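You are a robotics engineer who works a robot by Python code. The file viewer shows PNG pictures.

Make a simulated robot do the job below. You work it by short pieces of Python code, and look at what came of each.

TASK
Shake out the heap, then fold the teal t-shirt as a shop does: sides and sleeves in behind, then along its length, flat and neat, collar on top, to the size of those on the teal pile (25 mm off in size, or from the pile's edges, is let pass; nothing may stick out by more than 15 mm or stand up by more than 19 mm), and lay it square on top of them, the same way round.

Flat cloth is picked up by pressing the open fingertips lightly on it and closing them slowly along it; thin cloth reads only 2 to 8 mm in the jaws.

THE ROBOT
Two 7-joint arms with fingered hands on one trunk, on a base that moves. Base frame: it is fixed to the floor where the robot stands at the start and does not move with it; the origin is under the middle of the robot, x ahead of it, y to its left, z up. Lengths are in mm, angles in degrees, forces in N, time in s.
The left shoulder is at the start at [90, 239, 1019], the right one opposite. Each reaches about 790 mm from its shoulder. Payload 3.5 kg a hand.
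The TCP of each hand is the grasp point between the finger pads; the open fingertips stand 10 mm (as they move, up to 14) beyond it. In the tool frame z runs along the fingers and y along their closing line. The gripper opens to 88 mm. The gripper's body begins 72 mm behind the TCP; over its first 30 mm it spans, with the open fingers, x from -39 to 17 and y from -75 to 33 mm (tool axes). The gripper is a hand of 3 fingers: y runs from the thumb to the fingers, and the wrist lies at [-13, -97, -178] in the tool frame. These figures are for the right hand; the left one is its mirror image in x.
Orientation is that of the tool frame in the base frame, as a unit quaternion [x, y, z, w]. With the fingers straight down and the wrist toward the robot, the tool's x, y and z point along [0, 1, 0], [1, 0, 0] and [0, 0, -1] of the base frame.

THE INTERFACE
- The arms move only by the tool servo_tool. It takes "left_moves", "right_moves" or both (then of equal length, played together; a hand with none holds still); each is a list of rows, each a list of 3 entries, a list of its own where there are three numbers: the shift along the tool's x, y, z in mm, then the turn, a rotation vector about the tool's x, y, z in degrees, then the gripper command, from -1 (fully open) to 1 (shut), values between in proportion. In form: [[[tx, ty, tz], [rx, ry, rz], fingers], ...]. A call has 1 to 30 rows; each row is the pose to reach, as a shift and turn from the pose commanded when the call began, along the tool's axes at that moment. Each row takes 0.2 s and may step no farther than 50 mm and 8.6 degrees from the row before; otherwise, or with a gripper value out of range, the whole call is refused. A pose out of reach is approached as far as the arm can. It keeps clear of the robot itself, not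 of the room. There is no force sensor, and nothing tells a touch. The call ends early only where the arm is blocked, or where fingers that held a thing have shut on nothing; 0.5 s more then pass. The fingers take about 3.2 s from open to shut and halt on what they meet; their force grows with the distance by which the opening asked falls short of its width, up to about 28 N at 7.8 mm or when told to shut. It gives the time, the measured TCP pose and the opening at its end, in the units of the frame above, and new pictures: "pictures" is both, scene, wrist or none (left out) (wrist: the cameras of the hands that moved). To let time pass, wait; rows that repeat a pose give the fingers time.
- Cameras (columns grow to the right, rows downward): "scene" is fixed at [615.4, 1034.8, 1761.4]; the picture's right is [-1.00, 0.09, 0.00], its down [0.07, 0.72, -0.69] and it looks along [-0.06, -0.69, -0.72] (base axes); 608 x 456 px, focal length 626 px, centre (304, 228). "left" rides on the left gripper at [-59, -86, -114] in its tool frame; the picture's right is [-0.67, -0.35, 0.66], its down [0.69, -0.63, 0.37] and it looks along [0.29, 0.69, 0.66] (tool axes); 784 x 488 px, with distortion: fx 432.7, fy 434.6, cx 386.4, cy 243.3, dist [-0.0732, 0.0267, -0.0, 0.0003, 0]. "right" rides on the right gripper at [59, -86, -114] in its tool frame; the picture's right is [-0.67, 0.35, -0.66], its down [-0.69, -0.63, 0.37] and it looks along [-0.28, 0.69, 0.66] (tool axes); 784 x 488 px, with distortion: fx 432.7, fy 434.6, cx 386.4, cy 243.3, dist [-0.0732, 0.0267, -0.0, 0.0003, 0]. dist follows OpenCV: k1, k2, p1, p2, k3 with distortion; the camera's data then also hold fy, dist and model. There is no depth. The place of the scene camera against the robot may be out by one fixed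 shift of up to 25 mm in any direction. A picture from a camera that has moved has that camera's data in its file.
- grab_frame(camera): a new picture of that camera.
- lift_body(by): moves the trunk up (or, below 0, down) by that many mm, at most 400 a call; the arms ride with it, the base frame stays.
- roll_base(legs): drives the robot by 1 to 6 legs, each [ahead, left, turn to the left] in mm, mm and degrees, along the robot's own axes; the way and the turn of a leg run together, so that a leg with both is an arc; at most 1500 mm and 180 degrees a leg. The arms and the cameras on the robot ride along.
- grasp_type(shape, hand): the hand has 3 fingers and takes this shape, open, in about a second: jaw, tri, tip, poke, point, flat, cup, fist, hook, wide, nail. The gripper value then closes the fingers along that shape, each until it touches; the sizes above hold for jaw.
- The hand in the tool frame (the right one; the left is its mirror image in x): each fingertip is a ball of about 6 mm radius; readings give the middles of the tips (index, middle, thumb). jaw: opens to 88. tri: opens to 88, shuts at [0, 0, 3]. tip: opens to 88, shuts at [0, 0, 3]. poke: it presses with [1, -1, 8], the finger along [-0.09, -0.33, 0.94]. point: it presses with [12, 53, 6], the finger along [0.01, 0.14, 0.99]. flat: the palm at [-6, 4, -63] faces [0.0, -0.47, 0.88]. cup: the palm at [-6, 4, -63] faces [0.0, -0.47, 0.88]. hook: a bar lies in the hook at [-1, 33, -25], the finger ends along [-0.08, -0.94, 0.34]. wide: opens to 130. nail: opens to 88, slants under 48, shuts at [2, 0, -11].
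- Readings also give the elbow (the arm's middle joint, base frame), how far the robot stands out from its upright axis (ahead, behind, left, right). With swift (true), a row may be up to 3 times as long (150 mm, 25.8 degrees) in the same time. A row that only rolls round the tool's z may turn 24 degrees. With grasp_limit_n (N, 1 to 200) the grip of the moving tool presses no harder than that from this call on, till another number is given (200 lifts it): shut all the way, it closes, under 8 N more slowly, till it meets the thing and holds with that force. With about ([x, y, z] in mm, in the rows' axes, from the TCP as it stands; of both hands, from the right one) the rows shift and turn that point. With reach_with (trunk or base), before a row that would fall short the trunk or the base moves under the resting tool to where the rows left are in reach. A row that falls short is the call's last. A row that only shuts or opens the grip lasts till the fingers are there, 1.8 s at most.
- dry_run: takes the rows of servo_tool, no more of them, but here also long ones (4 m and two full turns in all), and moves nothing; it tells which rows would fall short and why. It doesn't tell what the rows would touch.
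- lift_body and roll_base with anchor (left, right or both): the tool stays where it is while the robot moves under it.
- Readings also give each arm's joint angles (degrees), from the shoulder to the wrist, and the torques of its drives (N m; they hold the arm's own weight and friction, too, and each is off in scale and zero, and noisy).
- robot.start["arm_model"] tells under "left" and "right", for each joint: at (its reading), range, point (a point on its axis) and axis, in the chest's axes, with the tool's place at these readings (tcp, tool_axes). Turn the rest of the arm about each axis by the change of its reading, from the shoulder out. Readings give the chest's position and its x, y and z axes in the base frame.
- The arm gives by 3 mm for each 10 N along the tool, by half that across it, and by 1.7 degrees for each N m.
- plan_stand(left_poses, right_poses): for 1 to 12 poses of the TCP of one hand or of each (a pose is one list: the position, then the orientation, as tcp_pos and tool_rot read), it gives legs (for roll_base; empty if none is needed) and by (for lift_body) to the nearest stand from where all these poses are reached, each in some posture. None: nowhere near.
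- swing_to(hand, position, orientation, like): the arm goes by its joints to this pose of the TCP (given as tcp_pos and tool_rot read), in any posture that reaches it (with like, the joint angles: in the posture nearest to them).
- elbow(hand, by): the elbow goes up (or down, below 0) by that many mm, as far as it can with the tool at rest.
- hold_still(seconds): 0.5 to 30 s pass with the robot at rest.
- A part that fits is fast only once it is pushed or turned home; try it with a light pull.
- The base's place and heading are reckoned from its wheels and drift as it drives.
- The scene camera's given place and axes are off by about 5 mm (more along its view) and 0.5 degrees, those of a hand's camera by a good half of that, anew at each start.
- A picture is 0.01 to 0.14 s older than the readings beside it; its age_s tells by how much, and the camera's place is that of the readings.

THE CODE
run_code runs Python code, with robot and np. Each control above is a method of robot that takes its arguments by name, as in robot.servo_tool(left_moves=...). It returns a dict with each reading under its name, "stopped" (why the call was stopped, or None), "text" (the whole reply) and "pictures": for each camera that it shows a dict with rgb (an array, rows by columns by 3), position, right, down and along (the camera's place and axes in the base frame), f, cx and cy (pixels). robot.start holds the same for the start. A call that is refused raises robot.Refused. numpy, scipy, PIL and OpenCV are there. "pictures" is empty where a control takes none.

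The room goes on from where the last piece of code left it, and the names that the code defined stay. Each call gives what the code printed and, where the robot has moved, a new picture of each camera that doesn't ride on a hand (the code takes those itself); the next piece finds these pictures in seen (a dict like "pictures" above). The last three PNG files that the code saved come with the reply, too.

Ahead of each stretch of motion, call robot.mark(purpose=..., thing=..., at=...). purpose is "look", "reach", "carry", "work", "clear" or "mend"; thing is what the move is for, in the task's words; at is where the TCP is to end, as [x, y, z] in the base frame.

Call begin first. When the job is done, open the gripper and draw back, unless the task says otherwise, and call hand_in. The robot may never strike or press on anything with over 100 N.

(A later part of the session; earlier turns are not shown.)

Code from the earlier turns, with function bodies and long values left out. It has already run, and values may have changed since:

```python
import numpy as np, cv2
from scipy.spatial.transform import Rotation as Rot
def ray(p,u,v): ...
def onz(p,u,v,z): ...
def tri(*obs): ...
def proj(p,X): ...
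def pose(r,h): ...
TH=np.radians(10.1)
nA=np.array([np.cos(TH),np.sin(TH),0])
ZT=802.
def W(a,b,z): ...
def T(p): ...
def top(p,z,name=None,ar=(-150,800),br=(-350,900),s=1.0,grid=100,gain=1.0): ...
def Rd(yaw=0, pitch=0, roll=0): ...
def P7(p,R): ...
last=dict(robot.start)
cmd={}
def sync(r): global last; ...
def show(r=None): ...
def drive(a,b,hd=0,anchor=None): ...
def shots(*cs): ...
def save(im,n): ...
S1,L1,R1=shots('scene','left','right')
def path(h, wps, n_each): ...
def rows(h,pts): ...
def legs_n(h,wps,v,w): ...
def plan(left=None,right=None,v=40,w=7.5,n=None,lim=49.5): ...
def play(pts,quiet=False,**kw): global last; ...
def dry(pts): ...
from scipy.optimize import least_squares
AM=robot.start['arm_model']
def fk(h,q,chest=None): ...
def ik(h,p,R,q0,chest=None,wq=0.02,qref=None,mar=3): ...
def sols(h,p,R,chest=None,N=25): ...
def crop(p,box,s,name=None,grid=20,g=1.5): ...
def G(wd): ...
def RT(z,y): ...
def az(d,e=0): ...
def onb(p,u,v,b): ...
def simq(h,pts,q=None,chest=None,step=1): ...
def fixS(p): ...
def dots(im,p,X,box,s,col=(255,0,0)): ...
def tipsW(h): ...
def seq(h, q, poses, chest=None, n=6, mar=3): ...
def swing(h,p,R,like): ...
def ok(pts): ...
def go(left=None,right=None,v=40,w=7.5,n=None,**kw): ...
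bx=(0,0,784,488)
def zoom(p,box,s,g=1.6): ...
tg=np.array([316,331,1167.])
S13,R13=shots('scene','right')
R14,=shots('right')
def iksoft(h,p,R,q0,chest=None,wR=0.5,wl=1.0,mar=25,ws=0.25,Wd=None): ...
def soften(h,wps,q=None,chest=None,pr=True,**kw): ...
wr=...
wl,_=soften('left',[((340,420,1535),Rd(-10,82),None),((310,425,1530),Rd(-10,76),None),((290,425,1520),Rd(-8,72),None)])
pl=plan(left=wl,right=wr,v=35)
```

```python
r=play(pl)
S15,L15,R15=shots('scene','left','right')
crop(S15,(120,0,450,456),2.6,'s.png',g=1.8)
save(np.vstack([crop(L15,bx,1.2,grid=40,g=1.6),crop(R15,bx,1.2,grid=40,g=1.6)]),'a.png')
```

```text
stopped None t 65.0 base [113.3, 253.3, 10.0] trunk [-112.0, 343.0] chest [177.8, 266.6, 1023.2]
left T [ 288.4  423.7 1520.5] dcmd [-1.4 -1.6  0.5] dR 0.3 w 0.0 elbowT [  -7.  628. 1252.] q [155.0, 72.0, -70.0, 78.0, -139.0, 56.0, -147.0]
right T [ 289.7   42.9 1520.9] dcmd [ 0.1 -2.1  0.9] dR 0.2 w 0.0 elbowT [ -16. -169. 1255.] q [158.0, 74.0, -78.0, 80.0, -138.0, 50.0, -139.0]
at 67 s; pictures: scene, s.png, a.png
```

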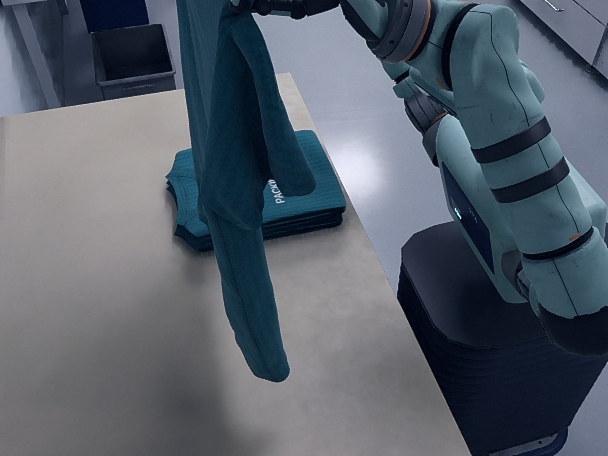

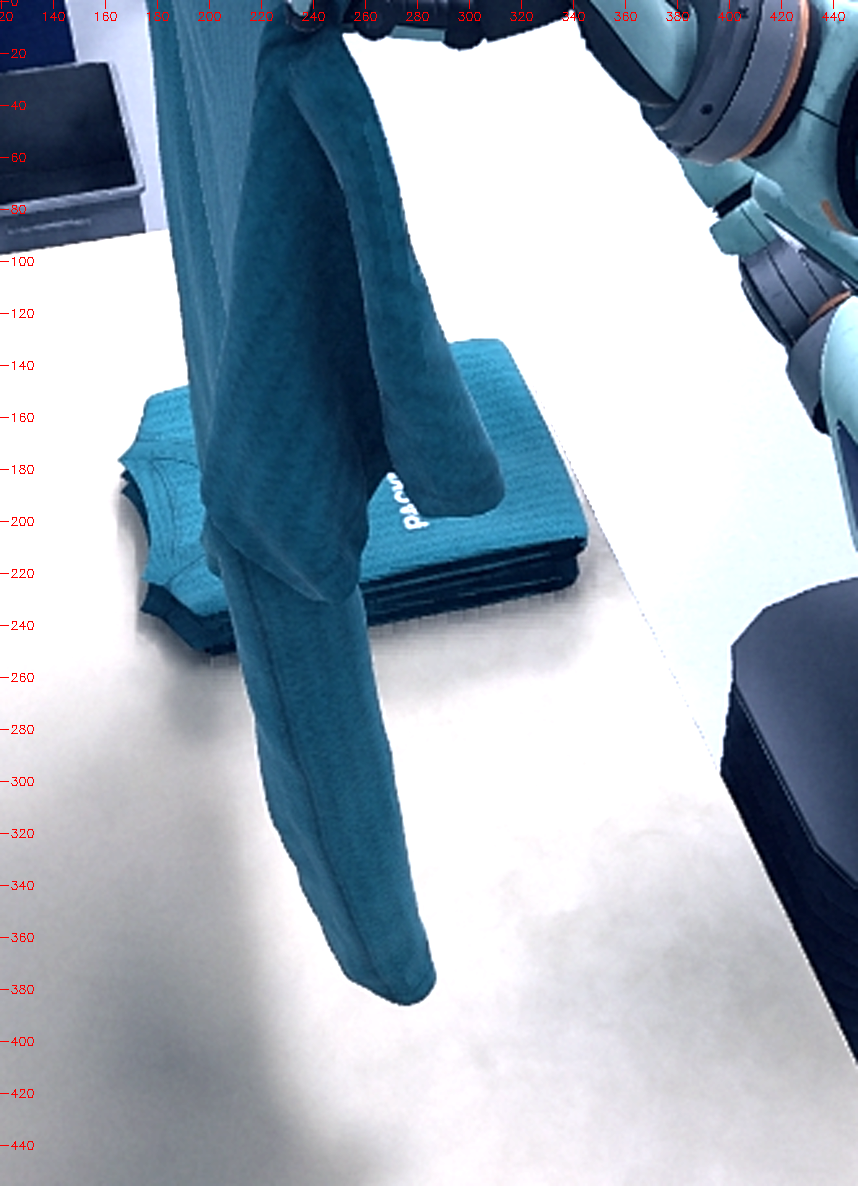

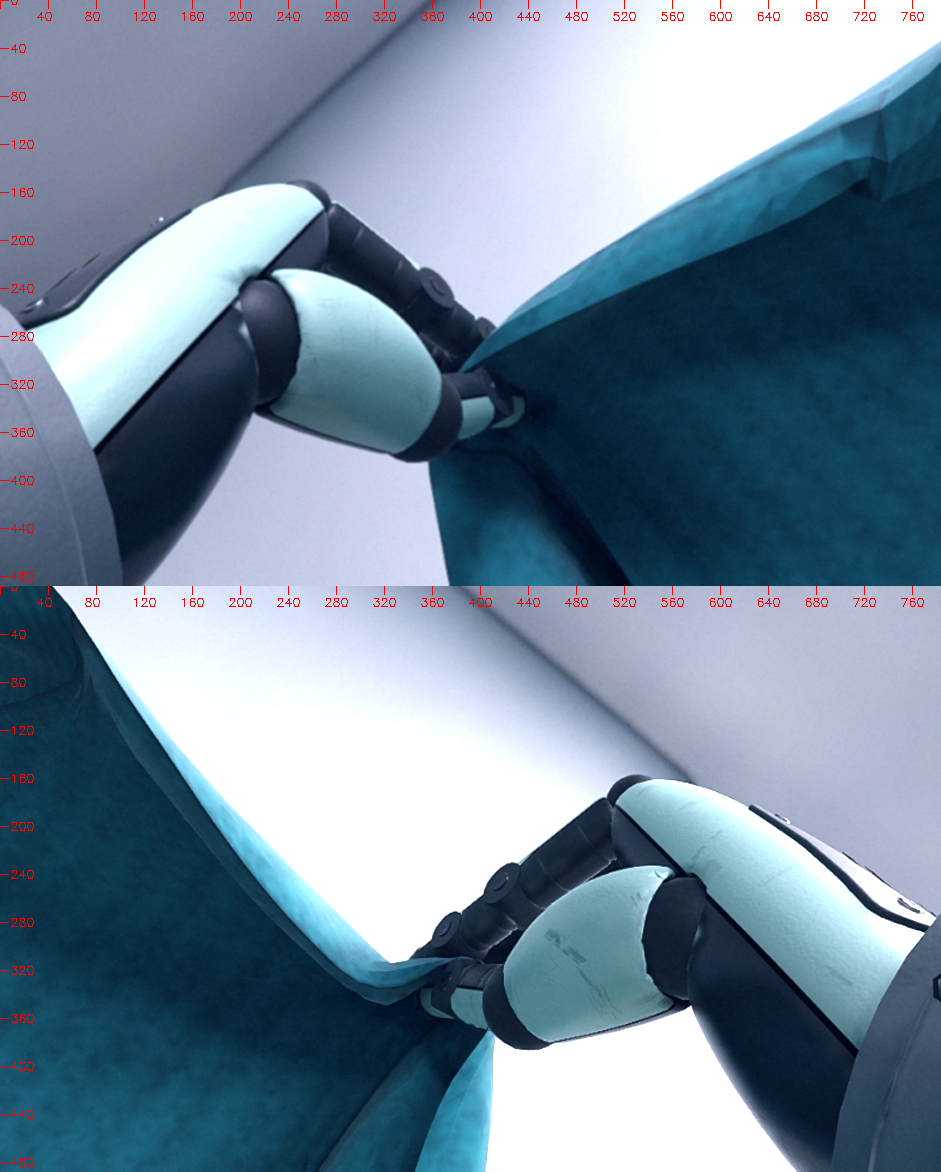

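```python
for b in [440,460,480]: print(onb(S15,277,386,b))
print('green',T(onz(L1,250,428,800)).round(),T(onz(L1,190,487,800)).round(),T(onz(L1,268,487,800)).round(),'corner',T(onz(L1,268,147,ZT)).round(),T(onz(L1,380,480,ZT)).round())
C0=(np.array(robot.start['chest position'])-np.array([2,0,0]),np.array(robot.start['chest axes']).T)
def chest_at(a,b,hd,C=None):
    c,Cm=C or C0;Rz=Rot.from_euler('z',np.degrees(TH)+hd,degrees=True).as_matrix()
    return W(a,b,0)+Rz@c,Rz@Cm
def Rlay(pitch,tilt,yaw=90): return Rd(yaw,pitch,tilt)   # tilt<0: fingers lean toward +a at yaw 90
hd=35
ch1=chest_at(-300,640,hd);ch2=chest_at(-300,230,hd)
a0=305
for h,da in [('left',-190),('right',190)]:
    q=last[h+'_joint angles']
    w_,q=soften(h,[((a0+da*.8,760-da*.55,1490),Rlay(65,0,55),None),((a0+da,780,1440),Rlay(55,-20,75),None),((a0+da,620,1280),Rlay(45,-20,80),None),((a0+da,470,1130),Rlay(30,-20,85),None)],q,ch1)
    w_,q=soften(h,[((a0+da,470,1130),Rlay(30,-20,85),None),((a0+da,300,960),Rlay(15,-20,90),None),((a0+da,140,818),Rlay(15,-20,90),None)],q,ch2)
```

```text
[280. 440. 916.]
[283. 460. 951.]
[287. 480. 987.]
green [ 286. 1026.  800.] [ 284. 1176.  800.] [ 202. 1010.  800.] corner [764. 854. 802.] [130. 853. 802.]
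left [ 153.  864. 1490.] q [ 155.   39.  -57.   67. -147.   72. -151.] e 0.1 off [ -2. -41.  22.] z [ 0.9   0.15 -0.42] y [0.42 0.01 0.91]
left [ 115  780 1440] q [ 156.   36.  -50.   76. -147.   91. -138.] e 0.1 off [ 15. -46.  29.] z [ 0.81 -0.09 -0.57] y [0.58 0.22 0.78]
left [ 115  620 1280] q [ 157.   15.  -50.   76. -147.  111. -111.] e 0.1 off [ 41. -40.  26.] z [ 0.53 -0.35 -0.77] y [0.81 0.49 0.33]
left [ 115  470 1130] q [ 156.  -11.  -50.   65. -145.  106.  -77.] e 0.2 off [ 53. -32.  21.] z [ 0.39 -0.57 -0.72] y [ 0.77  0.64 -0.09]
left [ 115  470 1130] q [ 153.   36.  -83.   98. -145.  135.  -98.] e 0.0 off [18. -4.  2.] z [ 0.4   0.13 -0.91] y [0.23 0.94 0.24]
left [115 300 960] q [ 150.   -3.  -85.   80. -142.  142.  -72.] e 0.0 off [ 5. -0.  1.] z [ 0.34  0.16 -0.93] y [0.05 0.98 0.18]
left [115 140 818] q [ 130.  -13.  -85.   83. -134.   89.  -35.] e 0.2 off [46. -7. 10.] z [ 0.27 -0.54 -0.8 ] y [ 0.43  0.81 -0.4 ]
right [ 457.  656. 1490.] q [ 147.   84.  -79.   60. -119.   29. -151.] e 0.0 off [-16. -13.  15.] z [ 0.76  0.63 -0.18] y [ 0.25 -0.03  0.97]
right [ 495  780 1440] q [ 145.   69.  -92.   49. -117.   15. -151.] e 0.0 off [-17. -17.  15.] z [ 0.79  0.57 -0.23] y [0.15 0.19 0.97]
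right [ 495  620 1280] q [ 142.  106. -101.   87. -118.    8. -151.] e 0.0 off [-17. -22.  18.] z [ 0.79  0.51 -0.34] y [0.18 0.33 0.93]
right [ 495  470 1130] q [ 106.  123.  -92.   82. -143.  -37. -117.] e 0.0 off [-18. -28.  12.] z [ 0.79  0.46 -0.42] y [0.05 0.62 0.78]
right [ 495  470 1130] q [ 132.   69. -117.   64. -142.  -19. -107.] e 0.0 off [-16.  -8.   4.] z [ 0.52  0.61 -0.6 ] y [0.01 0.7  0.72]
right [495 300 960] q [ 124.   87. -127.   72. -144.  -43. -109.] e 0.0 off [-16.  -4.   3.] z [ 0.4   0.49 -0.77] y [-0.06  0.85  0.52]
right [495 140 818] q [ 102.   93. -125.   66. -143.  -55. -116.] e 0.0 off [-3. -2.  2.] z [ 0.37  0.3  -0.88] y [0.   0.95 0.32]
at 67 s; pictures: none, as the robot has not moved
```

```python
robot.mark(purpose='work',thing='teal t-shirt',at=cmd['left'][0].tolist())
pts={h:[(cmd[h][0]+da*nA+np.array([0,0,dz]),cmd[h][1],1.) for da,dz in [(-40,25),(45,-35),(-40,25),(45,-35),(-20,15),(0,0)]] for h in ['left','right']}
r=play(pts,swift=True)
hd=45
ch1=chest_at(-300,600,hd);ch2=chest_at(-300,260,hd)
a0=320
PL={}
for h,da,yw,tl in [('left',-190,50,-10),('right',190,85,-20)]:
    q=last[h+'_joint angles']
    w1,q=soften(h,[((a0+da,775,1450),Rlay(65,tl,yw-10),None),((a0+da,765,1385),Rlay(60,tl,yw),None),((a0+da,620,1245),Rlay(45,tl,yw),None),((a0+da,470,1100),Rlay(35,tl,yw),None)],q,ch1)
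    print(seq(h,q,[w1[-1][:2]],ch2))
    w2,q=soften(h,[((a0+da,470,1100),Rlay(35,tl,yw),None),((a0+da,320,955),Rlay(25,tl,yw),None),((a0+da,160,820),Rlay(20,tl,yw),None)],q,ch2)
```

```text
stopped None t 70.0 base [113.3, 253.3, 10.0] trunk [-112.0, 343.0] chest [177.4, 266.5, 1023.6]
left T [ 283.6  423.8 1522. ] dcmd [-6.1 -2.3  2. ] dR 0.3 w 0.0 elbowT [  -8.  629. 1252.] q [155.0, 72.0, -70.0, 78.0, -139.0, 57.0, -147.0]
right T [ 284.9   44.  1522.3] dcmd [-4.8 -1.9  2.3] dR 0.2 w 0.0 elbowT [ -11. -169. 1252.] q [156.0, 73.0, -73.0, 80.0, -140.0, 53.0, -141.0]
left [ 130  775 1450] q [ 153.   30.  -51.   71. -146.   70. -141.] e 0.0 off [  5. -24.  15.] z [ 0.88  0.03 -0.47] y [0.46 0.05 0.88]
left [ 130  765 1385] q [ 154.   29.  -54.   77. -146.   84. -138.] e 0.0 off [ 12. -27.  18.] z [ 0.78  0.06 -0.62] y [0.61 0.17 0.78]
left [ 130  620 1245] q [ 155.   11.  -52.   78. -146.  100. -121.] e 0.1 off [ 21. -27.  18.] z [ 0.55 -0.16 -0.82] y [0.81 0.33 0.49]
left [ 130  470 1100] q [ 155.  -11.  -56.   72. -145.   89.  -96.] e 0.1 off [ 26. -32.  20.] z [ 0.41 -0.38 -0.83] y [0.9  0.33 0.29]
[[ 121.   38.  -57.  109. -136.   78. -113.    0.]]
left [ 130  470 1100] q [ 151.   26.  -81.  100. -144.  109. -104.] e 0.0 off [11. -2.  2.] z [ 0.41  0.18 -0.9 ] y [0.63 0.65 0.42]
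left [130 320 955] q [ 151.   -4.  -82.   87. -144.  112.  -87.] e 0.0 off [ 8. -1.  1.] z [ 0.32  0.1  -0.94] y [0.65 0.7  0.3 ]
left [130 160 820] q [ 130.  -15.  -89.   83. -143.   55.  -57.] e 0.3 off [ 36. -30.  20.] z [ 0.11 -0.6  -0.8 ] y [ 0.95  0.3  -0.1 ]
right [ 510  775 1450] q [ 140.   78.  -81.   50. -128.   19. -150.] e 0.0 off [-12. -16.  13.] z [ 0.78  0.6  -0.18] y [0.14 0.11 0.98]
right [ 510  765 1385] q [ 138.   88.  -90.   63. -116.    9. -150.] e 0.0 off [-13. -19.  14.] z [ 0.71  0.68 -0.21] y [0.12 0.18 0.98]
right [ 510  620 1245] q [ 125.  119.  -90.   90. -120.    1. -149.] e 0.0 off [-17. -25.  18.] z [ 0.78  0.55 -0.31] y [0.12 0.34 0.93]
right [ 510  470 1100] q [  90.  130.  -88.   75. -141.  -52. -103.] e 0.0 off [ -9. -18.   6.] z [ 0.67  0.5  -0.56] y [0.08 0.69 0.72]
[[ 120.   95. -100.   85. -161.    4. -117.    0.]]
right [ 510  470 1100] q [ 117.   92. -103.   70. -144.  -30. -107.] e 0.0 off [-18.  -2.   2.] z [ 0.43  0.72 -0.55] y [-0.02  0.61  0.79]
right [510 320 955] q [ 111.  106. -115.   77. -144.  -43. -111.] e 0.0 off [-13.  -2.   2.] z [ 0.42  0.55 -0.73] y [0.02 0.79 0.61]
right [510 160 820] q [  96.  108. -124.   68. -141.  -53. -117.] e 0.0 off [ 2. -2.  1.] z [ 0.4   0.25 -0.88] y [0.12 0.94 0.31]
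at 70 s; pictures: scene
```

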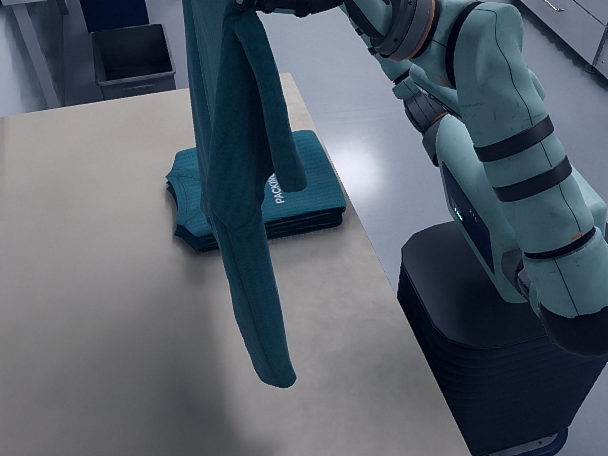

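```python
Sx,=shots('scene')
for z in [700,730,760]: print(z,[T(onz(Sx,u,v,z)).round()[:2].tolist() for u,v in [(402,250),(402,265),(412,236),(438,335),(470,348)]])
hd=35;ab=-295
ch1=chest_at(ab,650,hd);ch2=chest_at(ab,420,hd);ch3=chest_at(ab,220,hd)
a0=312
PL={}
for h,da,yw,tl,p0 in [('left',-190,50,-10,(105,815,1490)),('right',190,80,-20,(470,710,1490))]:
    q=last[h+'_joint angles']
    w0,q=soften(h,[(p0,Rlay(68,tl/2,yw-22),None)],q,ch1)
    w1,q=soften(h,[((a0+da,800,1410),Rlay(62,tl,yw-10),None),((a0+da,770,1320),Rlay(55,tl,yw-5),None),((a0+da,715,1170),Rlay(42,tl,yw),None)],q,ch1)
    w2,q=soften(h,[((a0+da,460,1050),Rlay(33,tl,yw),None),((a0+da,430,935),Rlay(25,tl,yw),None)],q,ch2)
    w3,q=soften(h,[((a0+da,150,822),Rlay(20,tl,yw),None)],q,ch3)
    PL[h]=(w0,w1,w2,w3)
def rebase(w,frm):
    # waypoints planned for base pose frm=(a,b,hd), expressed for the base as it stands
    x,y,h_=last['robot x, y, heading'];Rz=Rot.from_euler('z',h_-np.degrees(TH)-frm[2],degrees=True)
    return [(T(np.array([x,y,0])+Rz.apply(W(*p)-W(frm[0],frm[1],0))),Rz*R,g) for p,R,g in w]
wl=rebase(PL['left'][0],(ab,650,hd));wr=rebase(PL['right'][0],(ab,650,hd));print(wl[0][0],wr[0][0])
pl=plan(left=wl,right=wr,v=32);print([round(np.linalg.norm(a[0]-b[0])) for a,b in zip(pl['left'],pl['right'])],ok(pl))
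full=plan(left=wl+rebase(PL['left'][1],(ab,650,hd))+rebase(PL['left'][2],(ab,420,hd))+rebase(PL['left'][3],(ab,220,hd)),right=wr+rebase(PL['right'][1],(ab,650,hd))+rebase(PL['right'][2],(ab,420,hd))+rebase(PL['right'][3],(ab,220,hd)))
print(ok(full))
```

```text
700 [[-98.0, 60.0], [-81.0, 102.0], [-136.0, 26.0], [-82.0, 294.0], [-131.0, 339.0]]
730 [[-85.0, 84.0], [-68.0, 125.0], [-122.0, 51.0], [-70.0, 311.0], [-117.0, 355.0]]
760 [[-71.0, 108.0], [-56.0, 148.0], [-108.0, 76.0], [-57.0, 329.0], [-102.0, 372.0]]
left [ 105  815 1490] q [ 153.   42.  -48.   79. -145.   73. -147.] e 0.0 off [  1. -23.  14.] z [ 0.92 -0.04 -0.38] y [ 0.38 -0.06  0.92]
left [ 122  800 1410] q [ 153.   40.  -53.   84. -146.   87. -141.] e 0.0 off [ 10. -24.  16.] z [ 0.81 -0.01 -0.58] y [0.58 0.07 0.81]
left [ 122  770 1320] q [ 154.   36.  -58.   91. -146.  101. -131.] e 0.0 off [ 17. -23.  16.] z [ 0.68 -0.01 -0.73] y [0.72 0.22 0.66]
left [ 122  715 1170] q [ 154.   23.  -65.   94. -146.  119. -113.] e 0.0 off [ 22. -14.  10.] z [ 0.45 -0.02 -0.89] y [0.78 0.5  0.38]
left [ 122  460 1050] q [ 153.   10.  -75.   93. -145.  124.  -98.] e 0.0 off [17. -4.  3.] z [ 0.34  0.06 -0.94] y [0.7  0.65 0.29]
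left [122 430 935] q [ 151.   -6.  -84.   88. -144.  122.  -83.] e 0.0 off [8. 1. 0.] z [ 0.31  0.12 -0.94] y [0.64 0.71 0.3 ]
left [122 150 822] q [ 136.  -12.  -89.   88. -142.   89.  -62.] e 0.1 off [ 24. -13.  10.] z [ 0.19 -0.3  -0.94] y [ 0.83  0.56 -0.  ]
right [ 470  710 1490] q [ 145.   77.  -78.   56. -127.   28. -151.] e 0.0 off [-11. -11.  11.] z [ 0.8   0.57 -0.18] y [0.19 0.04 0.98]
right [ 502  800 1410] q [ 139.   71.  -86.   54. -120.   17. -150.] e 0.0 off [ -9. -11.   9.] z [ 0.77  0.59 -0.27] y [0.16 0.22 0.96]
right [ 502  770 1320] q [ 138.   84.  -95.   72. -115.   11. -150.] e 0.0 off [ -9. -12.  10.] z [ 0.71  0.6  -0.37] y [0.18 0.35 0.92]
right [ 502  715 1170] q [ 134.   99. -107.   89. -118.    2. -149.] e 0.0 off [ -9. -15.  11.] z [ 0.69  0.52 -0.51] y [0.19 0.54 0.82]
right [ 502  460 1050] q [ 131.  102. -118.   93. -124.   -5. -147.] e 0.0 off [ -8. -14.   9.] z [ 0.65  0.44 -0.63] y [0.2  0.7  0.69]
right [502 430 935] q [ 123.  100. -125.   91. -131.  -14. -142.] e 0.0 off [ -5. -10.   6.] z [ 0.58  0.34 -0.74] y [0.2  0.82 0.53]
right [502 150 822] q [ 106.   98. -125.   82. -136.  -28. -135.] e 0.0 off [-0. -7.  3.] z [ 0.49  0.22 -0.84] y [0.21 0.91 0.36]
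[ 153.10035557  134.49820798 1490.        ] [ 391.34945096 -161.28442935 1490.        ]
[373, 367, 363, 360, 358, 358, 360, 363, 367, 373, 380] True
33 rows: left hand would fall short: row 18, 19, 20, 21, 22, 23, 24, 25, 26, 27, 28, 29, 30 (row 18: the arm would meet the robot's body; short by 24.0 mm and 3.0 degrees; no clear posture reaches the last pose from here; it does with the base -71.0 mm ahead and -71.0 to the left; it does with the tool turned by [-24.0, 16.0, -7.0] degrees about the base axes; with reach_with the robot looks for a place from which the rows are in reach)
left fingertips at the last pose, as now bent (base frame): [[463.0, 10.0, 818.0], [460.0, 24.0, 813.0], [455.0, 14.0, 816.0]]
right fingertips at the last pose, as now bent (base frame): [[804.0, -146.0, 818.0], [814.0, -155.0, 825.0], [806.0, -153.0, 820.0]]
False
at 74 s; pictures: scene
```

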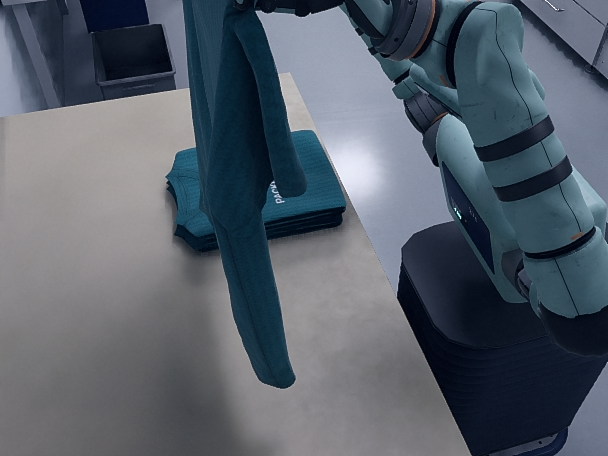

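```python
robot.mark(purpose='carry',thing='teal t-shirt',at=cmd['left'][0].tolist())
r=robot.lift_body(by=180,anchor='both');sync(r);show(r);print(r['chest axes'])
for h in ['left','right']: print(T(np.array(fk(h,r[h+'_joint angles'])[2][1])).round())
```

```text
stopped None t 76.3 base [113.3, 253.3, 10.0] trunk [-210.0, 245.0] chest [134.3, 258.9, 1132.2]
left T [ 285.   424.  1521.3] dcmd [0. 0. 0.] dR 0.0 w 0.0 elbowT [ -51.  672. 1322.] q [132.0, 80.0, -72.0, 99.0, -156.0, 51.0, -121.0]
right T [ 285.9   44.7 1520.9] dcmd [0. 0. 0.] dR 0.0 w 0.0 elbowT [ -54. -210. 1323.] q [134.0, 81.0, -76.0, 100.0, -161.0, 48.0, -113.0]
[[0.9715, 0.1734, -0.1614], [-0.1757, 0.9844, 0.0], [0.1589, 0.0284, 0.9869]]
[-192.  460. 1156.]
[-1.920e+02 -1.000e+00  1.156e+03]
at 77 s; pictures: scene
```

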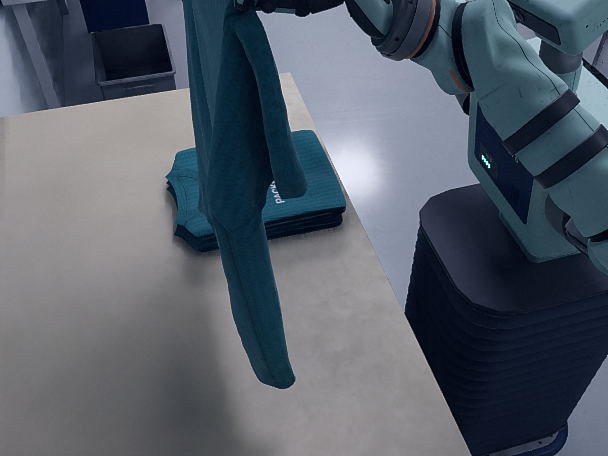

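```python
def curC():
    x,y,h_=last['robot x, y, heading'];Rz=Rot.from_euler('z',-h_,degrees=True).as_matrix()
    return Rz@(np.array(last['chest position'])-np.array([x,y,0])),Rz@np.array(last['chest axes']).T
C1=curC();print(C1[0])
def chain(hd,ab,bs,a0,ywl=35,tll=-20,ywr=75,tlr=-30,pr=False):
    ch=[chest_at(ab,b,hd,C1) for b in bs];PL={}
    for h,da,yw,tl,p0 in [('left',-190,ywl,tll,(a0-200,815,1490)),('right',190,ywr,tlr,(a0+172,745,1490))]:
        q=last[h+'_joint angles']
        w0,q=soften(h,[(p0,Rlay(68,tl/2,yw-22),None)],q,ch[0],pr)
        w1,q=soften(h,[((a0+da,800,1410),Rlay(62,tl,yw-10),None),((a0+da,770,1320),Rlay(55,tl,yw-5),None),((a0+da,715,1170),Rlay(42,tl,yw),None)],q,ch[0],pr)
        w2,q=soften(h,[((a0+da,460,1050),Rlay(33,tl,yw),None),((a0+da,430,935),Rlay(25,tl,yw),None)],q,ch[1],pr)
        w3,q=soften(h,[((a0+da,150,822),Rlay(20,tl,yw),None)],q,ch[2],pr)
        PL[h]=(w0,w1,w2,w3)
    f=lambda h:sum([rebase(PL[h][i],(ab,bs[k],hd)) for i,k in enumerate([0,0,1,2])],[])
    return PL,plan(left=f('left'),right=f('right'))
for hd,ab,bs in [(35,-300,(680,420,200)),(25,-290,(680,420,200)),(30,-295,(660,400,180))]:
    PL,full=chain(hd,ab,bs,305);print(hd,ab,bs,ok(full))
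```

```text
[  21.65339261    1.86831169 1132.2       ]
33 rows: left hand would fall short: row 16, 17, 18, 19, 20, 21, 22, 23, 24, 25, 26, 27, 28, 29, 30 (row 16: the arm would meet the robot's body; short by 31.0 mm and 4.0 degrees; another posture of the arm reaches the last pose; with reach_with the robot looks for a place from which the rows are in reach)
left fingertips at the last pose, as now bent (base frame): [[474.0, 27.0, 820.0], [473.0, 41.0, 814.0], [467.0, 32.0, 818.0]]
right fingertips at the last pose, as now bent (base frame): [[814.0, -124.0, 816.0], [823.0, -134.0, 823.0], [815.0, -132.0, 819.0]]
35 -300 (680, 420, 200) False
30 rows: left hand would fall short: row 15, 16, 17, 18, 19, 20, 21, 22, 23, 24, 25, 26, 27, 28, 29, 30 (row 15: the arm would meet the robot's body; short by 4.0 mm and 0.0 degrees; another posture of the arm reaches the last pose; with reach_with the robot looks for a place from which the rows are in reach)
left fingertips at the last pose, as now bent (base frame): [[500.0, 95.0, 819.0], [495.0, 109.0, 815.0], [492.0, 98.0, 818.0]]
right fingertips at the last pose, as now bent (base frame): [[860.0, 5.0, 816.0], [871.0, -3.0, 823.0], [862.0, -2.0, 819.0]]
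25 -290 (680, 420, 200) False
31 rows: left hand would fall short: row 16, 17, 18, 19, 20, 21, 22, 23, 24, 25, 26, 27, 28, 29, 30 (row 16: the arm would meet the robot's body; short by 27.0 mm and 3.0 degrees; another posture of the arm reaches the last pose; with reach_with the robot looks for a place from which the rows are in reach)
left fingertips at the last pose, as now bent (base frame): [[496.0, 80.0, 819.0], [493.0, 93.0, 814.0], [488.0, 83.0, 818.0]]
right fingertips at the last pose, as now bent (base frame): [[847.0, -42.0, 816.0], [857.0, -50.0, 823.0], [848.0, -49.0, 819.0]]
30 -295 (660, 400, 180) False
at 77 s; pictures: scene
```

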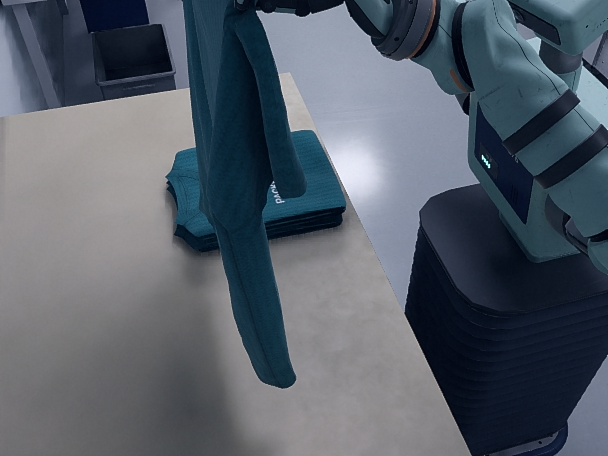

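```python
def okt(pts):
    N=len(next(iter(pts.values())));idx=sorted(set(np.linspace(0,N-1,min(N,30)).round().astype(int)))
    t=robot.dry_run(**{h+'_moves':rows(h,[x[i] for i in idx]) for h,x in pts.items()})['text']
    return ' | '.join(l.split(';')[0][:170] for l in t.split('\n') if 'fall short' in l) or 'OK'
# left hand alone, straight down at a fixed place in the base's own axes
import itertools
for (x,y),(yw,tl) in itertools.product([(420,-120),(470,-120),(470,-200),(520,-200)],[(0,-20),(-30,0),(-50,20)]):
    w=[((x-270,y+230,z),Rd(yw,pt,tl),None) for z,pt in [(1480,68),(1320,58),(1170,45),(1000,30)]]
    w,q=soften('left',w,pr=False)
    pl=plan(left=w);print(x,y,yw,tl,len(pl['left']),q.round(),okt(pl))
```

```text
420 -120 0 -20 26 [ 146.   12. -111.  115. -144.   81.  -52.] OK
420 -120 -30 0 26 [ 140.   21. -110.  116. -144.   65.  -79.] OK
420 -120 -50 20 26 [ 142.   20. -111.  115. -144.   62.  -96.] OK
470 -120 0 -20 25 [ 142.   14. -115.  108. -144.   73.  -55.] OK
470 -120 -30 0 25 [ 134.   25. -110.  109. -144.   58.  -86.] OK
470 -120 -50 20 25 [ 135.   24. -111.  108. -144.   54. -103.] OK
470 -200 0 -20 28 [ 141.    3. -112.   93. -143.   75.  -58.] OK
470 -200 -30 0 28 [ 138.   10. -111.   95. -143.   58.  -80.] OK
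470 -200 -50 20 28 [ 140.    8. -113.   95. -144.   55.  -95.] OK
520 -200 0 -20 28 [ 137.    4. -115.   85. -143.   67.  -60.] left hand would fall short: row 13, 14, 15, 16, 17, 18, 19, 20, 21, 22, 23, 24, 25, 26, 27, 28 (row 13: the arm would meet the other arm
520 -200 -30 0 28 [ 132.   11. -111.   86. -143.   52.  -86.] OK
520 -200 -50 20 28 [ 134.   10. -113.   86. -143.   48. -101.] OK
at 77 s; pictures: scene
```

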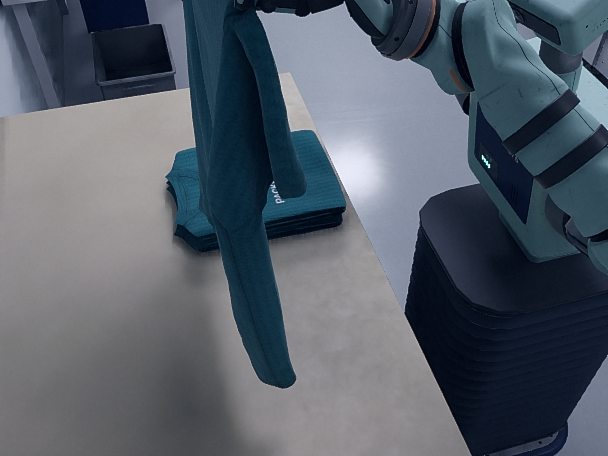

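```python
def chain(hd,ab,bs,a0,ywl=25,tll=-15,ywr=75,tlr=-35,pr=False,be=150):
    ch=[chest_at(ab,b,hd,C1) for b in bs];PL={}
    for h,da,yw,tl,p0 in [('left',-190,ywl,tll,(a0-195,835,1480)),('right',190,ywr,tlr,(a0+180,775,1480))]:
        q=last[h+'_joint angles']
        w0,q=soften(h,[(p0,Rlay(68,tl/2,yw-12),None)],q,ch[0],pr)
        w1,q=soften(h,[((a0+da,810,1410),Rlay(62,tl,yw-8),None),((a0+da,785,1330),Rlay(55,tl,yw-5),None),((a0+da,750,1200),Rlay(45,tl,yw),None)],q,ch[0],pr)
        b1=750+bs[1]-bs[0]
        w2,q=soften(h,[((a0+da,b1-20,1080),Rlay(35,tl,yw),None),((a0+da,b1-50,950),Rlay(25,tl,yw),None)],q,ch[1],pr)
        w3,q=soften(h,[((a0+da,be,822),Rlay(20,tl,yw+10),None)],q,ch[2],pr)
        PL[h]=(w0,w1,w2,w3)
    f=lambda h:sum([rebase(PL[h][i],(ab,bs[k],hd)) for i,k in enumerate([0,0,1,2])],[])
    return PL,plan(left=f('left'),right=f('right'))
for hd,ab,bs,a0 in [(35,-300,(640,370,150),310),(30,-298,(640,370,150),310),(35,-300,(620,350,120),315)]:
    PL,full=chain(hd,ab,bs,a0,pr=(hd==30));print(hd,ab,bs,len(full['left']),okt(full))
```

```text
35 -300 (640, 370, 150) 30 left hand would fall short: row 26 (row 26: the arm would meet the robot's body
left [ 115  835 1480] q [ 147.   59.  -76.  102. -143.   63. -116.] e 0.0 off [ 7. -4.  3.] z [ 0.88  0.   -0.48] y [0.48 0.03 0.88]
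left [ 120  810 1410] q [ 148.   57.  -81.  109. -143.   68. -107.] e 0.0 off [ 9. -1.  2.] z [ 0.81 -0.04 -0.59] y [0.59 0.1  0.8 ]
left [ 120  785 1330] q [ 149.   51.  -85.  115. -144.   75.  -99.] e 0.0 off [11. -1.  2.] z [ 0.72 -0.03 -0.7 ] y [0.69 0.17 0.7 ]
left [ 120  750 1200] q [ 150.   37.  -93.  118. -144.   86.  -84.] e 0.0 off [12.  2.  0.] z [ 0.57  0.02 -0.82] y [0.78 0.31 0.54]
left [ 120  460 1080] q [ 149.   21. -103.  117. -144.   85.  -66.] e 0.0 off [ 9.  6. -2.] z [ 0.46  0.04 -0.89] y [0.81 0.38 0.43]
left [120 430 950] q [ 145.    1. -112.  109. -143.   78.  -49.] e 0.0 off [ 5.  7. -3.] z [ 0.37  0.02 -0.93] y [0.84 0.42 0.34]
left [120 150 822] q [ 121.   -9. -112.   90. -144.   73.  -50.] e 0.0 off [18. -0. -0.] z [ 0.17 -0.19 -0.97] y [0.86 0.51 0.05]
right [ 490  775 1480] q [ 123.   60.  -84.   48. -141.    9. -124.] e 0.0 off [-6. -8.  5.] z [ 0.78  0.58 -0.25] y [0.16 0.21 0.96]
right [ 500  810 1410] q [ 123.   57.  -91.   50. -141.   12. -131.] e 0.0 off [-1.  0.  0.] z [ 0.81  0.46 -0.37] y [0.17 0.42 0.89]
right [ 500  785 1330] q [ 119.   66.  -95.   64. -140.   11. -132.] e 0.0 off [ 0.  0. -0.] z [ 0.77  0.43 -0.48] y [0.2  0.54 0.82]
right [ 500  750 1200] q [ 111.   73.  -99.   74. -140.    3. -133.] e 0.0 off [ 2.  0. -0.] z [ 0.69  0.4  -0.6 ] y [0.2  0.7  0.69]
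right [ 500  460 1080] q [ 102.   73. -101.   76. -141.    1. -137.] e 0.0 off [ 2.  2. -1.] z [ 0.64  0.3  -0.71] y [0.22 0.81 0.54]
right [500 430 950] q [  91.   69. -102.   72. -141.   -1. -143.] e 0.0 off [ 2.  3. -2.] z [ 0.59  0.17 -0.79] y [0.24 0.9  0.37]
right [500 150 822] q [  74.   64.  -98.   57. -140.  -19. -148.] e 0.0 off [ 4.  0. -0.] z [ 0.58  0.16 -0.8 ] y [0.12 0.95 0.28]
30 -298 (640, 370, 150) 29 OK
35 -300 (620, 350, 120) 29 OK
at 77 s; pictures: scene
```

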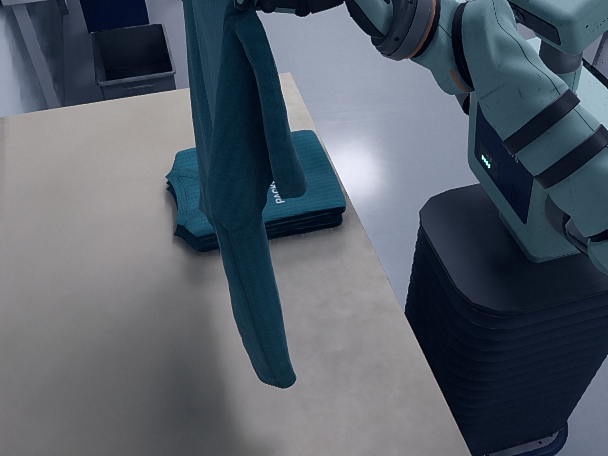

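```python
hd,ab,bs,a0=32,-298,(630,360,135),312
PL,full=chain(hd,ab,bs,a0);print(okt(full))
wl=rebase(PL['left'][0],(ab,bs[0],hd));wr=rebase(PL['right'][0],(ab,bs[0],hd));print(wl[0][0],wr[0][0])
robot.mark(purpose='carry',thing='teal t-shirt',at=W(a0-195,835,1480).tolist())
r=go(left=wl,right=wr,v=32)
def drive2(pts,anchor=None):
    x,y,h=last['robot x, y, heading'];legs=[]
    for a,b,hd_ in pts:
        tg=W(a,b,0);dth=np.degrees(TH)+hd_-h;th=np.radians(dth)
        d=Rot.from_euler('z',-(h+dth/2),degrees=True).apply(tg-np.array([x,y,0]))
        k=1 if abs(th)<1e-4 else (th/2)/np.sin(th/2)
        legs.append([float(d[0]*k),float(d[1]*k),float(dth)]);x,y,h=tg[0],tg[1],h+dth
    r=robot.roll_base(legs=legs,**({'anchor':anchor} if anchor else {}));sync(r);show(r);print('base T',T(np.r_[r['robot x, y, heading'][:2],0]).round(1));return r
r=drive2([(-298,430,16),(ab,bs[0],hd)])
S16,=shots('scene');crop(S16,(0,0,608,456),2,'s.png',grid=40,g=1.5)
```

```text
OK
[ 191.45690818  182.6351888  1480.        ] [ 477.24371393  -67.4665938  1480.        ]
stopped None t 79.8 base [113.3, 253.3, 10.0] trunk [-210.0, 245.0] chest [134.7, 258.3, 1131.3]
left T [ 190.1  180.9 1480.7] dcmd [-1.1 -1.9  0.7] dR 0.3 w 0.0 elbowT [ -16.  563. 1380.] q [144.0, 57.0, -71.0, 100.0, -145.0, 65.0, -120.0]
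right T [ 475.1  -69.  1481.8] dcmd [-1.8 -1.9  1.8] dR 0.2 w 0.0 elbowT [  24. -147. 1308.] q [126.0, 63.0, -87.0, 50.0, -143.0, 9.0, -120.0]
stopped None t 83.5 base [9.0, 654.1, 42.9] trunk [-209.0, 245.0] chest [24.9, 667.5, 1131.2]
left T [ 111.   846.8 1479.9] dcmd [0. 0. 0.] dR 0.0 w 0.0 elbowT [-268. 1056. 1380.] q [143.0, 57.0, -71.0, 101.0, -145.0, 65.0, -120.0]
right T [ 486.6  791.9 1481. ] dcmd [0. 0. 0.] dR 0.0 w 0.0 elbowT [ 148.  481. 1308.] q [125.0, 63.0, -87.0, 50.0, -143.0, 10.0, -120.0]
base T [-301.4  642.4    0. ]
at 85 s; pictures: scene, s.png
```

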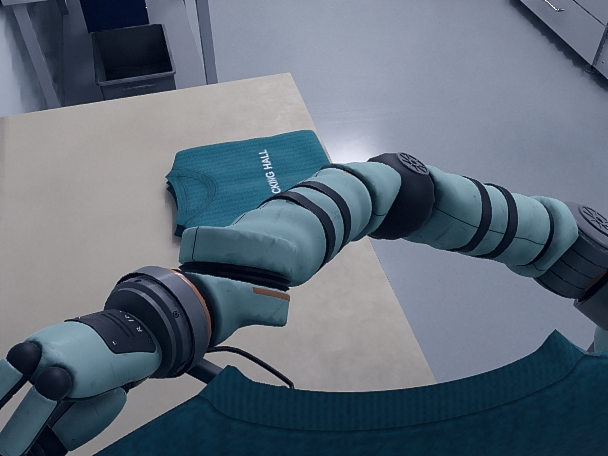

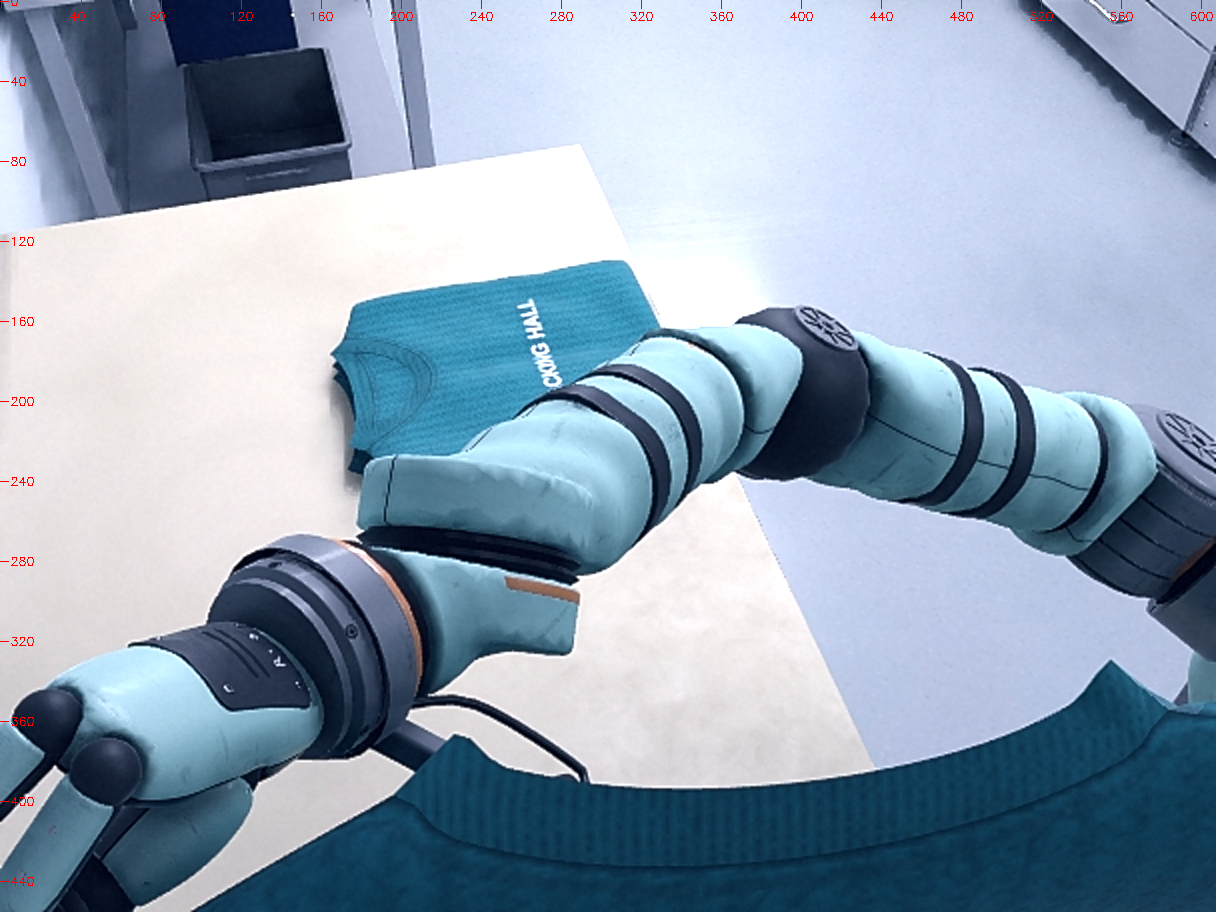

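```python
robot.mark(purpose='carry',thing='teal t-shirt',at=W(a0-190,165,822).tolist())
def shift(w,db): return [((p[0],p[1]+d,p[2]),R,g) for (p,R,g),d in zip(w,db)]
r=go(left=shift(PL['left'][1],[-10,-18,-25]),right=shift(PL['right'][1],[-10,-18,-25]),n=[4,4,5])
r=drive2([(ab,bs[1]+25,hd)])
S17,L17,R17=shots('scene','left','right');crop(S17,(0,0,608,456),2,'s.png',grid=40,g=1.5)
save(np.vstack([crop(L17,bx,1.2,grid=40,g=1.4),crop(R17,bx,1.2,grid=40,g=1.4)]),'a.png')
```

```text
stopped None t 88.7 base [9.1, 654.0, 42.9] trunk [-209.0, 245.0] chest [26.0, 664.8, 1131.3]
left T [ 122.7  723.1 1200.3] dcmd [ 1.  -1.8  0.3] dR 0.1 w 0.0 elbowT [-166.  958. 1370.] q [143.0, 30.0, -83.0, 113.0, -150.0, 94.0, -92.0]
right T [ 501.9  723.3 1200. ] dcmd [ 0.2 -1.7  0. ] dR 0.4 w 0.0 elbowT [ 154.  381. 1254.] q [113.0, 82.0, -103.0, 78.0, -143.0, 1.0, -130.0]
stopped None t 91.3 base [55.4, 390.2, 42.1] trunk [-209.0, 245.0] chest [77.5, 405.3, 1131.3]
left T [ 129.2  452.3 1200.2] dcmd [0. 0. 0.] dR 0.0 w 0.0 elbowT [-155.  693. 1370.] q [144.0, 30.0, -83.0, 113.0, -150.0, 94.0, -92.0]
right T [ 508.   447.6 1199.3] dcmd [0. 0. 0.] dR 0.0 w 0.0 elbowT [ 155.  112. 1254.] q [113.0, 82.0, -103.0, 78.0, -143.0, 1.0, -130.0]
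base T [-302.   374.4    0. ]
at 94 s; pictures: scene, s.png, a.png
```

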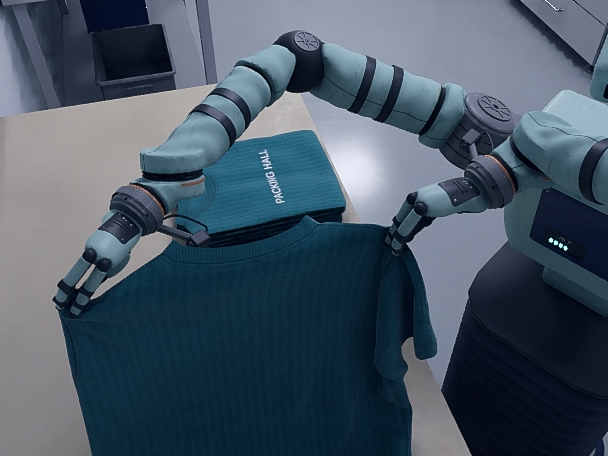

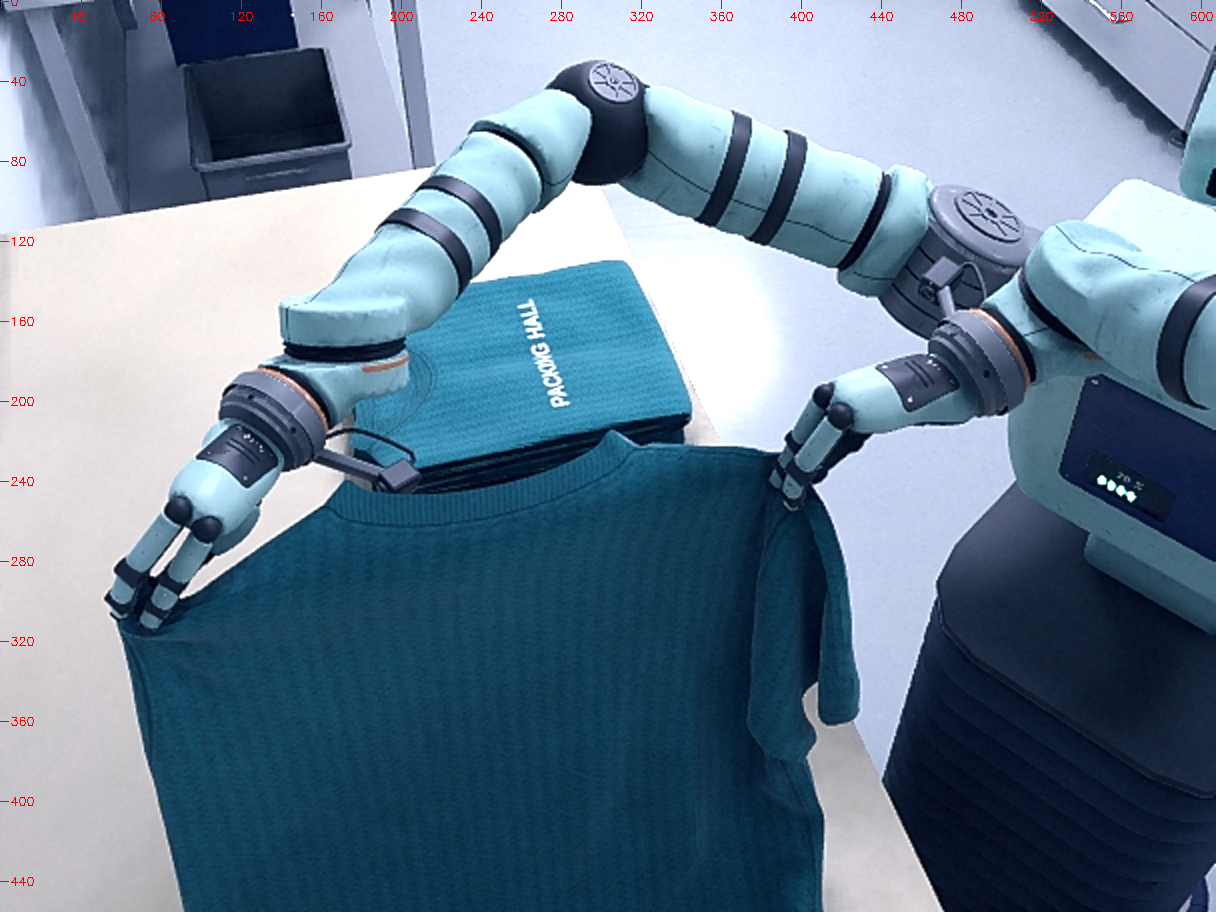

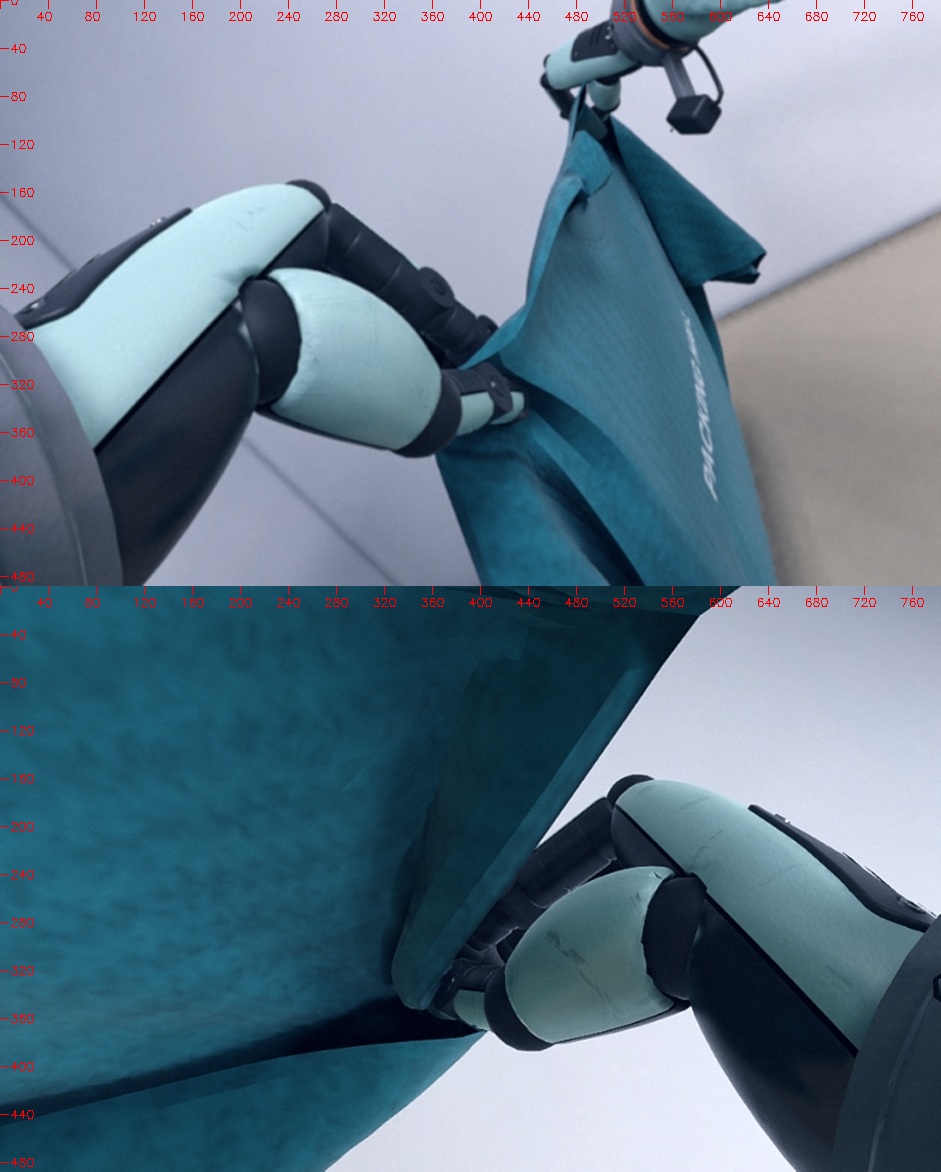

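```python
for yw,pt,tl in [(105,0,-45),(100,0,-45),(100,-10,-45),(95,0,-50)]:
    wr,q=soften('right',[((498,425,1130),Rlay(pt+12,tl,yw-8),None),((495,400,1040),Rlay(pt,tl,yw),None),((495,385,960),Rlay(pt,tl,yw),None)],wR=1.0,mar=18)
    wl=[((118,425,1130),Rlay(38,-15,25),None),((115,400,1040),Rlay(32,-15,25),None),((115,385,960),Rlay(25,-15,25),None)]
    wl,_=soften('left',wl,pr=False)
    pl=plan(left=wl,right=wr,v=30);print(okt(pl),'sleeve dir',(Rot.from_euler('z',-TH)*wr[-1][1]).apply([-1,0,0]).round(2))
```

```text
right [ 498  425 1130] q [ 127.   76. -134.   73. -150.  -25. -127.] e 0.0 off [-4. -4.  2.] z [ 0.72  0.3  -0.63] y [-0.14  0.95  0.29]
right [ 495  400 1040] q [ 118.   75. -134.   70. -151.  -34. -136.] e 0.0 off [-5. -3.  2.] z [ 0.7   0.27 -0.66] y [-0.29  0.95  0.09]
right [495 385 960] q [ 108.   72. -132.   69. -149.  -30. -143.] e 0.0 off [-1. -0.  0.] z [ 0.68  0.2  -0.7 ] y [-0.26  0.96  0.01]
left hand would fall short: row 8, 9, 10, 11, 12 (row 8: the arm would meet the robot's body sleeve dir [0.68 0.18 0.71]
right [ 498  425 1130] q [ 128.   77. -134.   77. -150.  -15. -132.] e 0.0 off [-5. -5.  3.] z [ 0.75  0.24 -0.61] y [-0.06  0.95  0.3 ]
right [ 495  400 1040] q [ 119.   76. -134.   76. -150.  -23. -140.] e 0.0 off [-5. -5.  3.] z [ 0.74  0.21 -0.64] y [-0.19  0.98  0.1 ]
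right [495 385 960] q [ 109.   73. -132.   74. -149.  -21. -145.] e 0.0 off [-1. -1.  1.] z [ 0.7   0.14 -0.7 ] y [-0.18  0.98  0.02]
left hand would fall short: row 8, 9, 10, 11, 12 (row 8: the arm would meet the robot's body sleeve dir [0.69 0.11 0.72]
right [ 498  425 1130] q [ 130.   77. -135.   80. -150.   -9. -141.] e 0.1 off [ -8. -10.   7.] z [ 0.81  0.18 -0.56] y [-0.07  0.97  0.22]
right [ 495  400 1040] q [ 121.   77. -135.   81. -150.  -11. -153.] e 0.1 off [ -6. -11.   8.] z [ 0.82  0.13 -0.56] y [-0.16  0.99 -0.01]
right [495 385 960] q [ 112.   73. -134.   78. -149.  -11. -155.] e 0.0 off [-2. -5.  4.] z [ 0.77  0.06 -0.63] y [-0.16  0.98 -0.1 ]
left hand would fall short: row 9, 10, 11, 12, 13 (row 9: the arm would meet the robot's body sleeve dir [0.61 0.18 0.77]
right [ 498  425 1130] q [ 129.   77. -132.   83. -147.    1. -144.] e 0.0 off [-2. -3.  2.] z [ 0.81  0.12 -0.58] y [0.04 0.96 0.26]
right [ 495  400 1040] q [ 120.   77. -133.   83. -149.   -6. -152.] e 0.0 off [-2. -4.  3.] z [ 0.8   0.1  -0.59] y [-0.08  1.    0.05]
right [495 385 960] q [ 108.   75. -128.   79. -147.   -8. -155.] e 0.0 off [ 0.  1. -0.] z [ 0.75  0.06 -0.65] y [-0.09  1.   -0.01]
left hand would fall short: row 8, 9, 10, 11, 12 (row 8: the arm would meet the robot's body sleeve dir [0.65 0.06 0.76]
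at 96 s; pictures: scene
```

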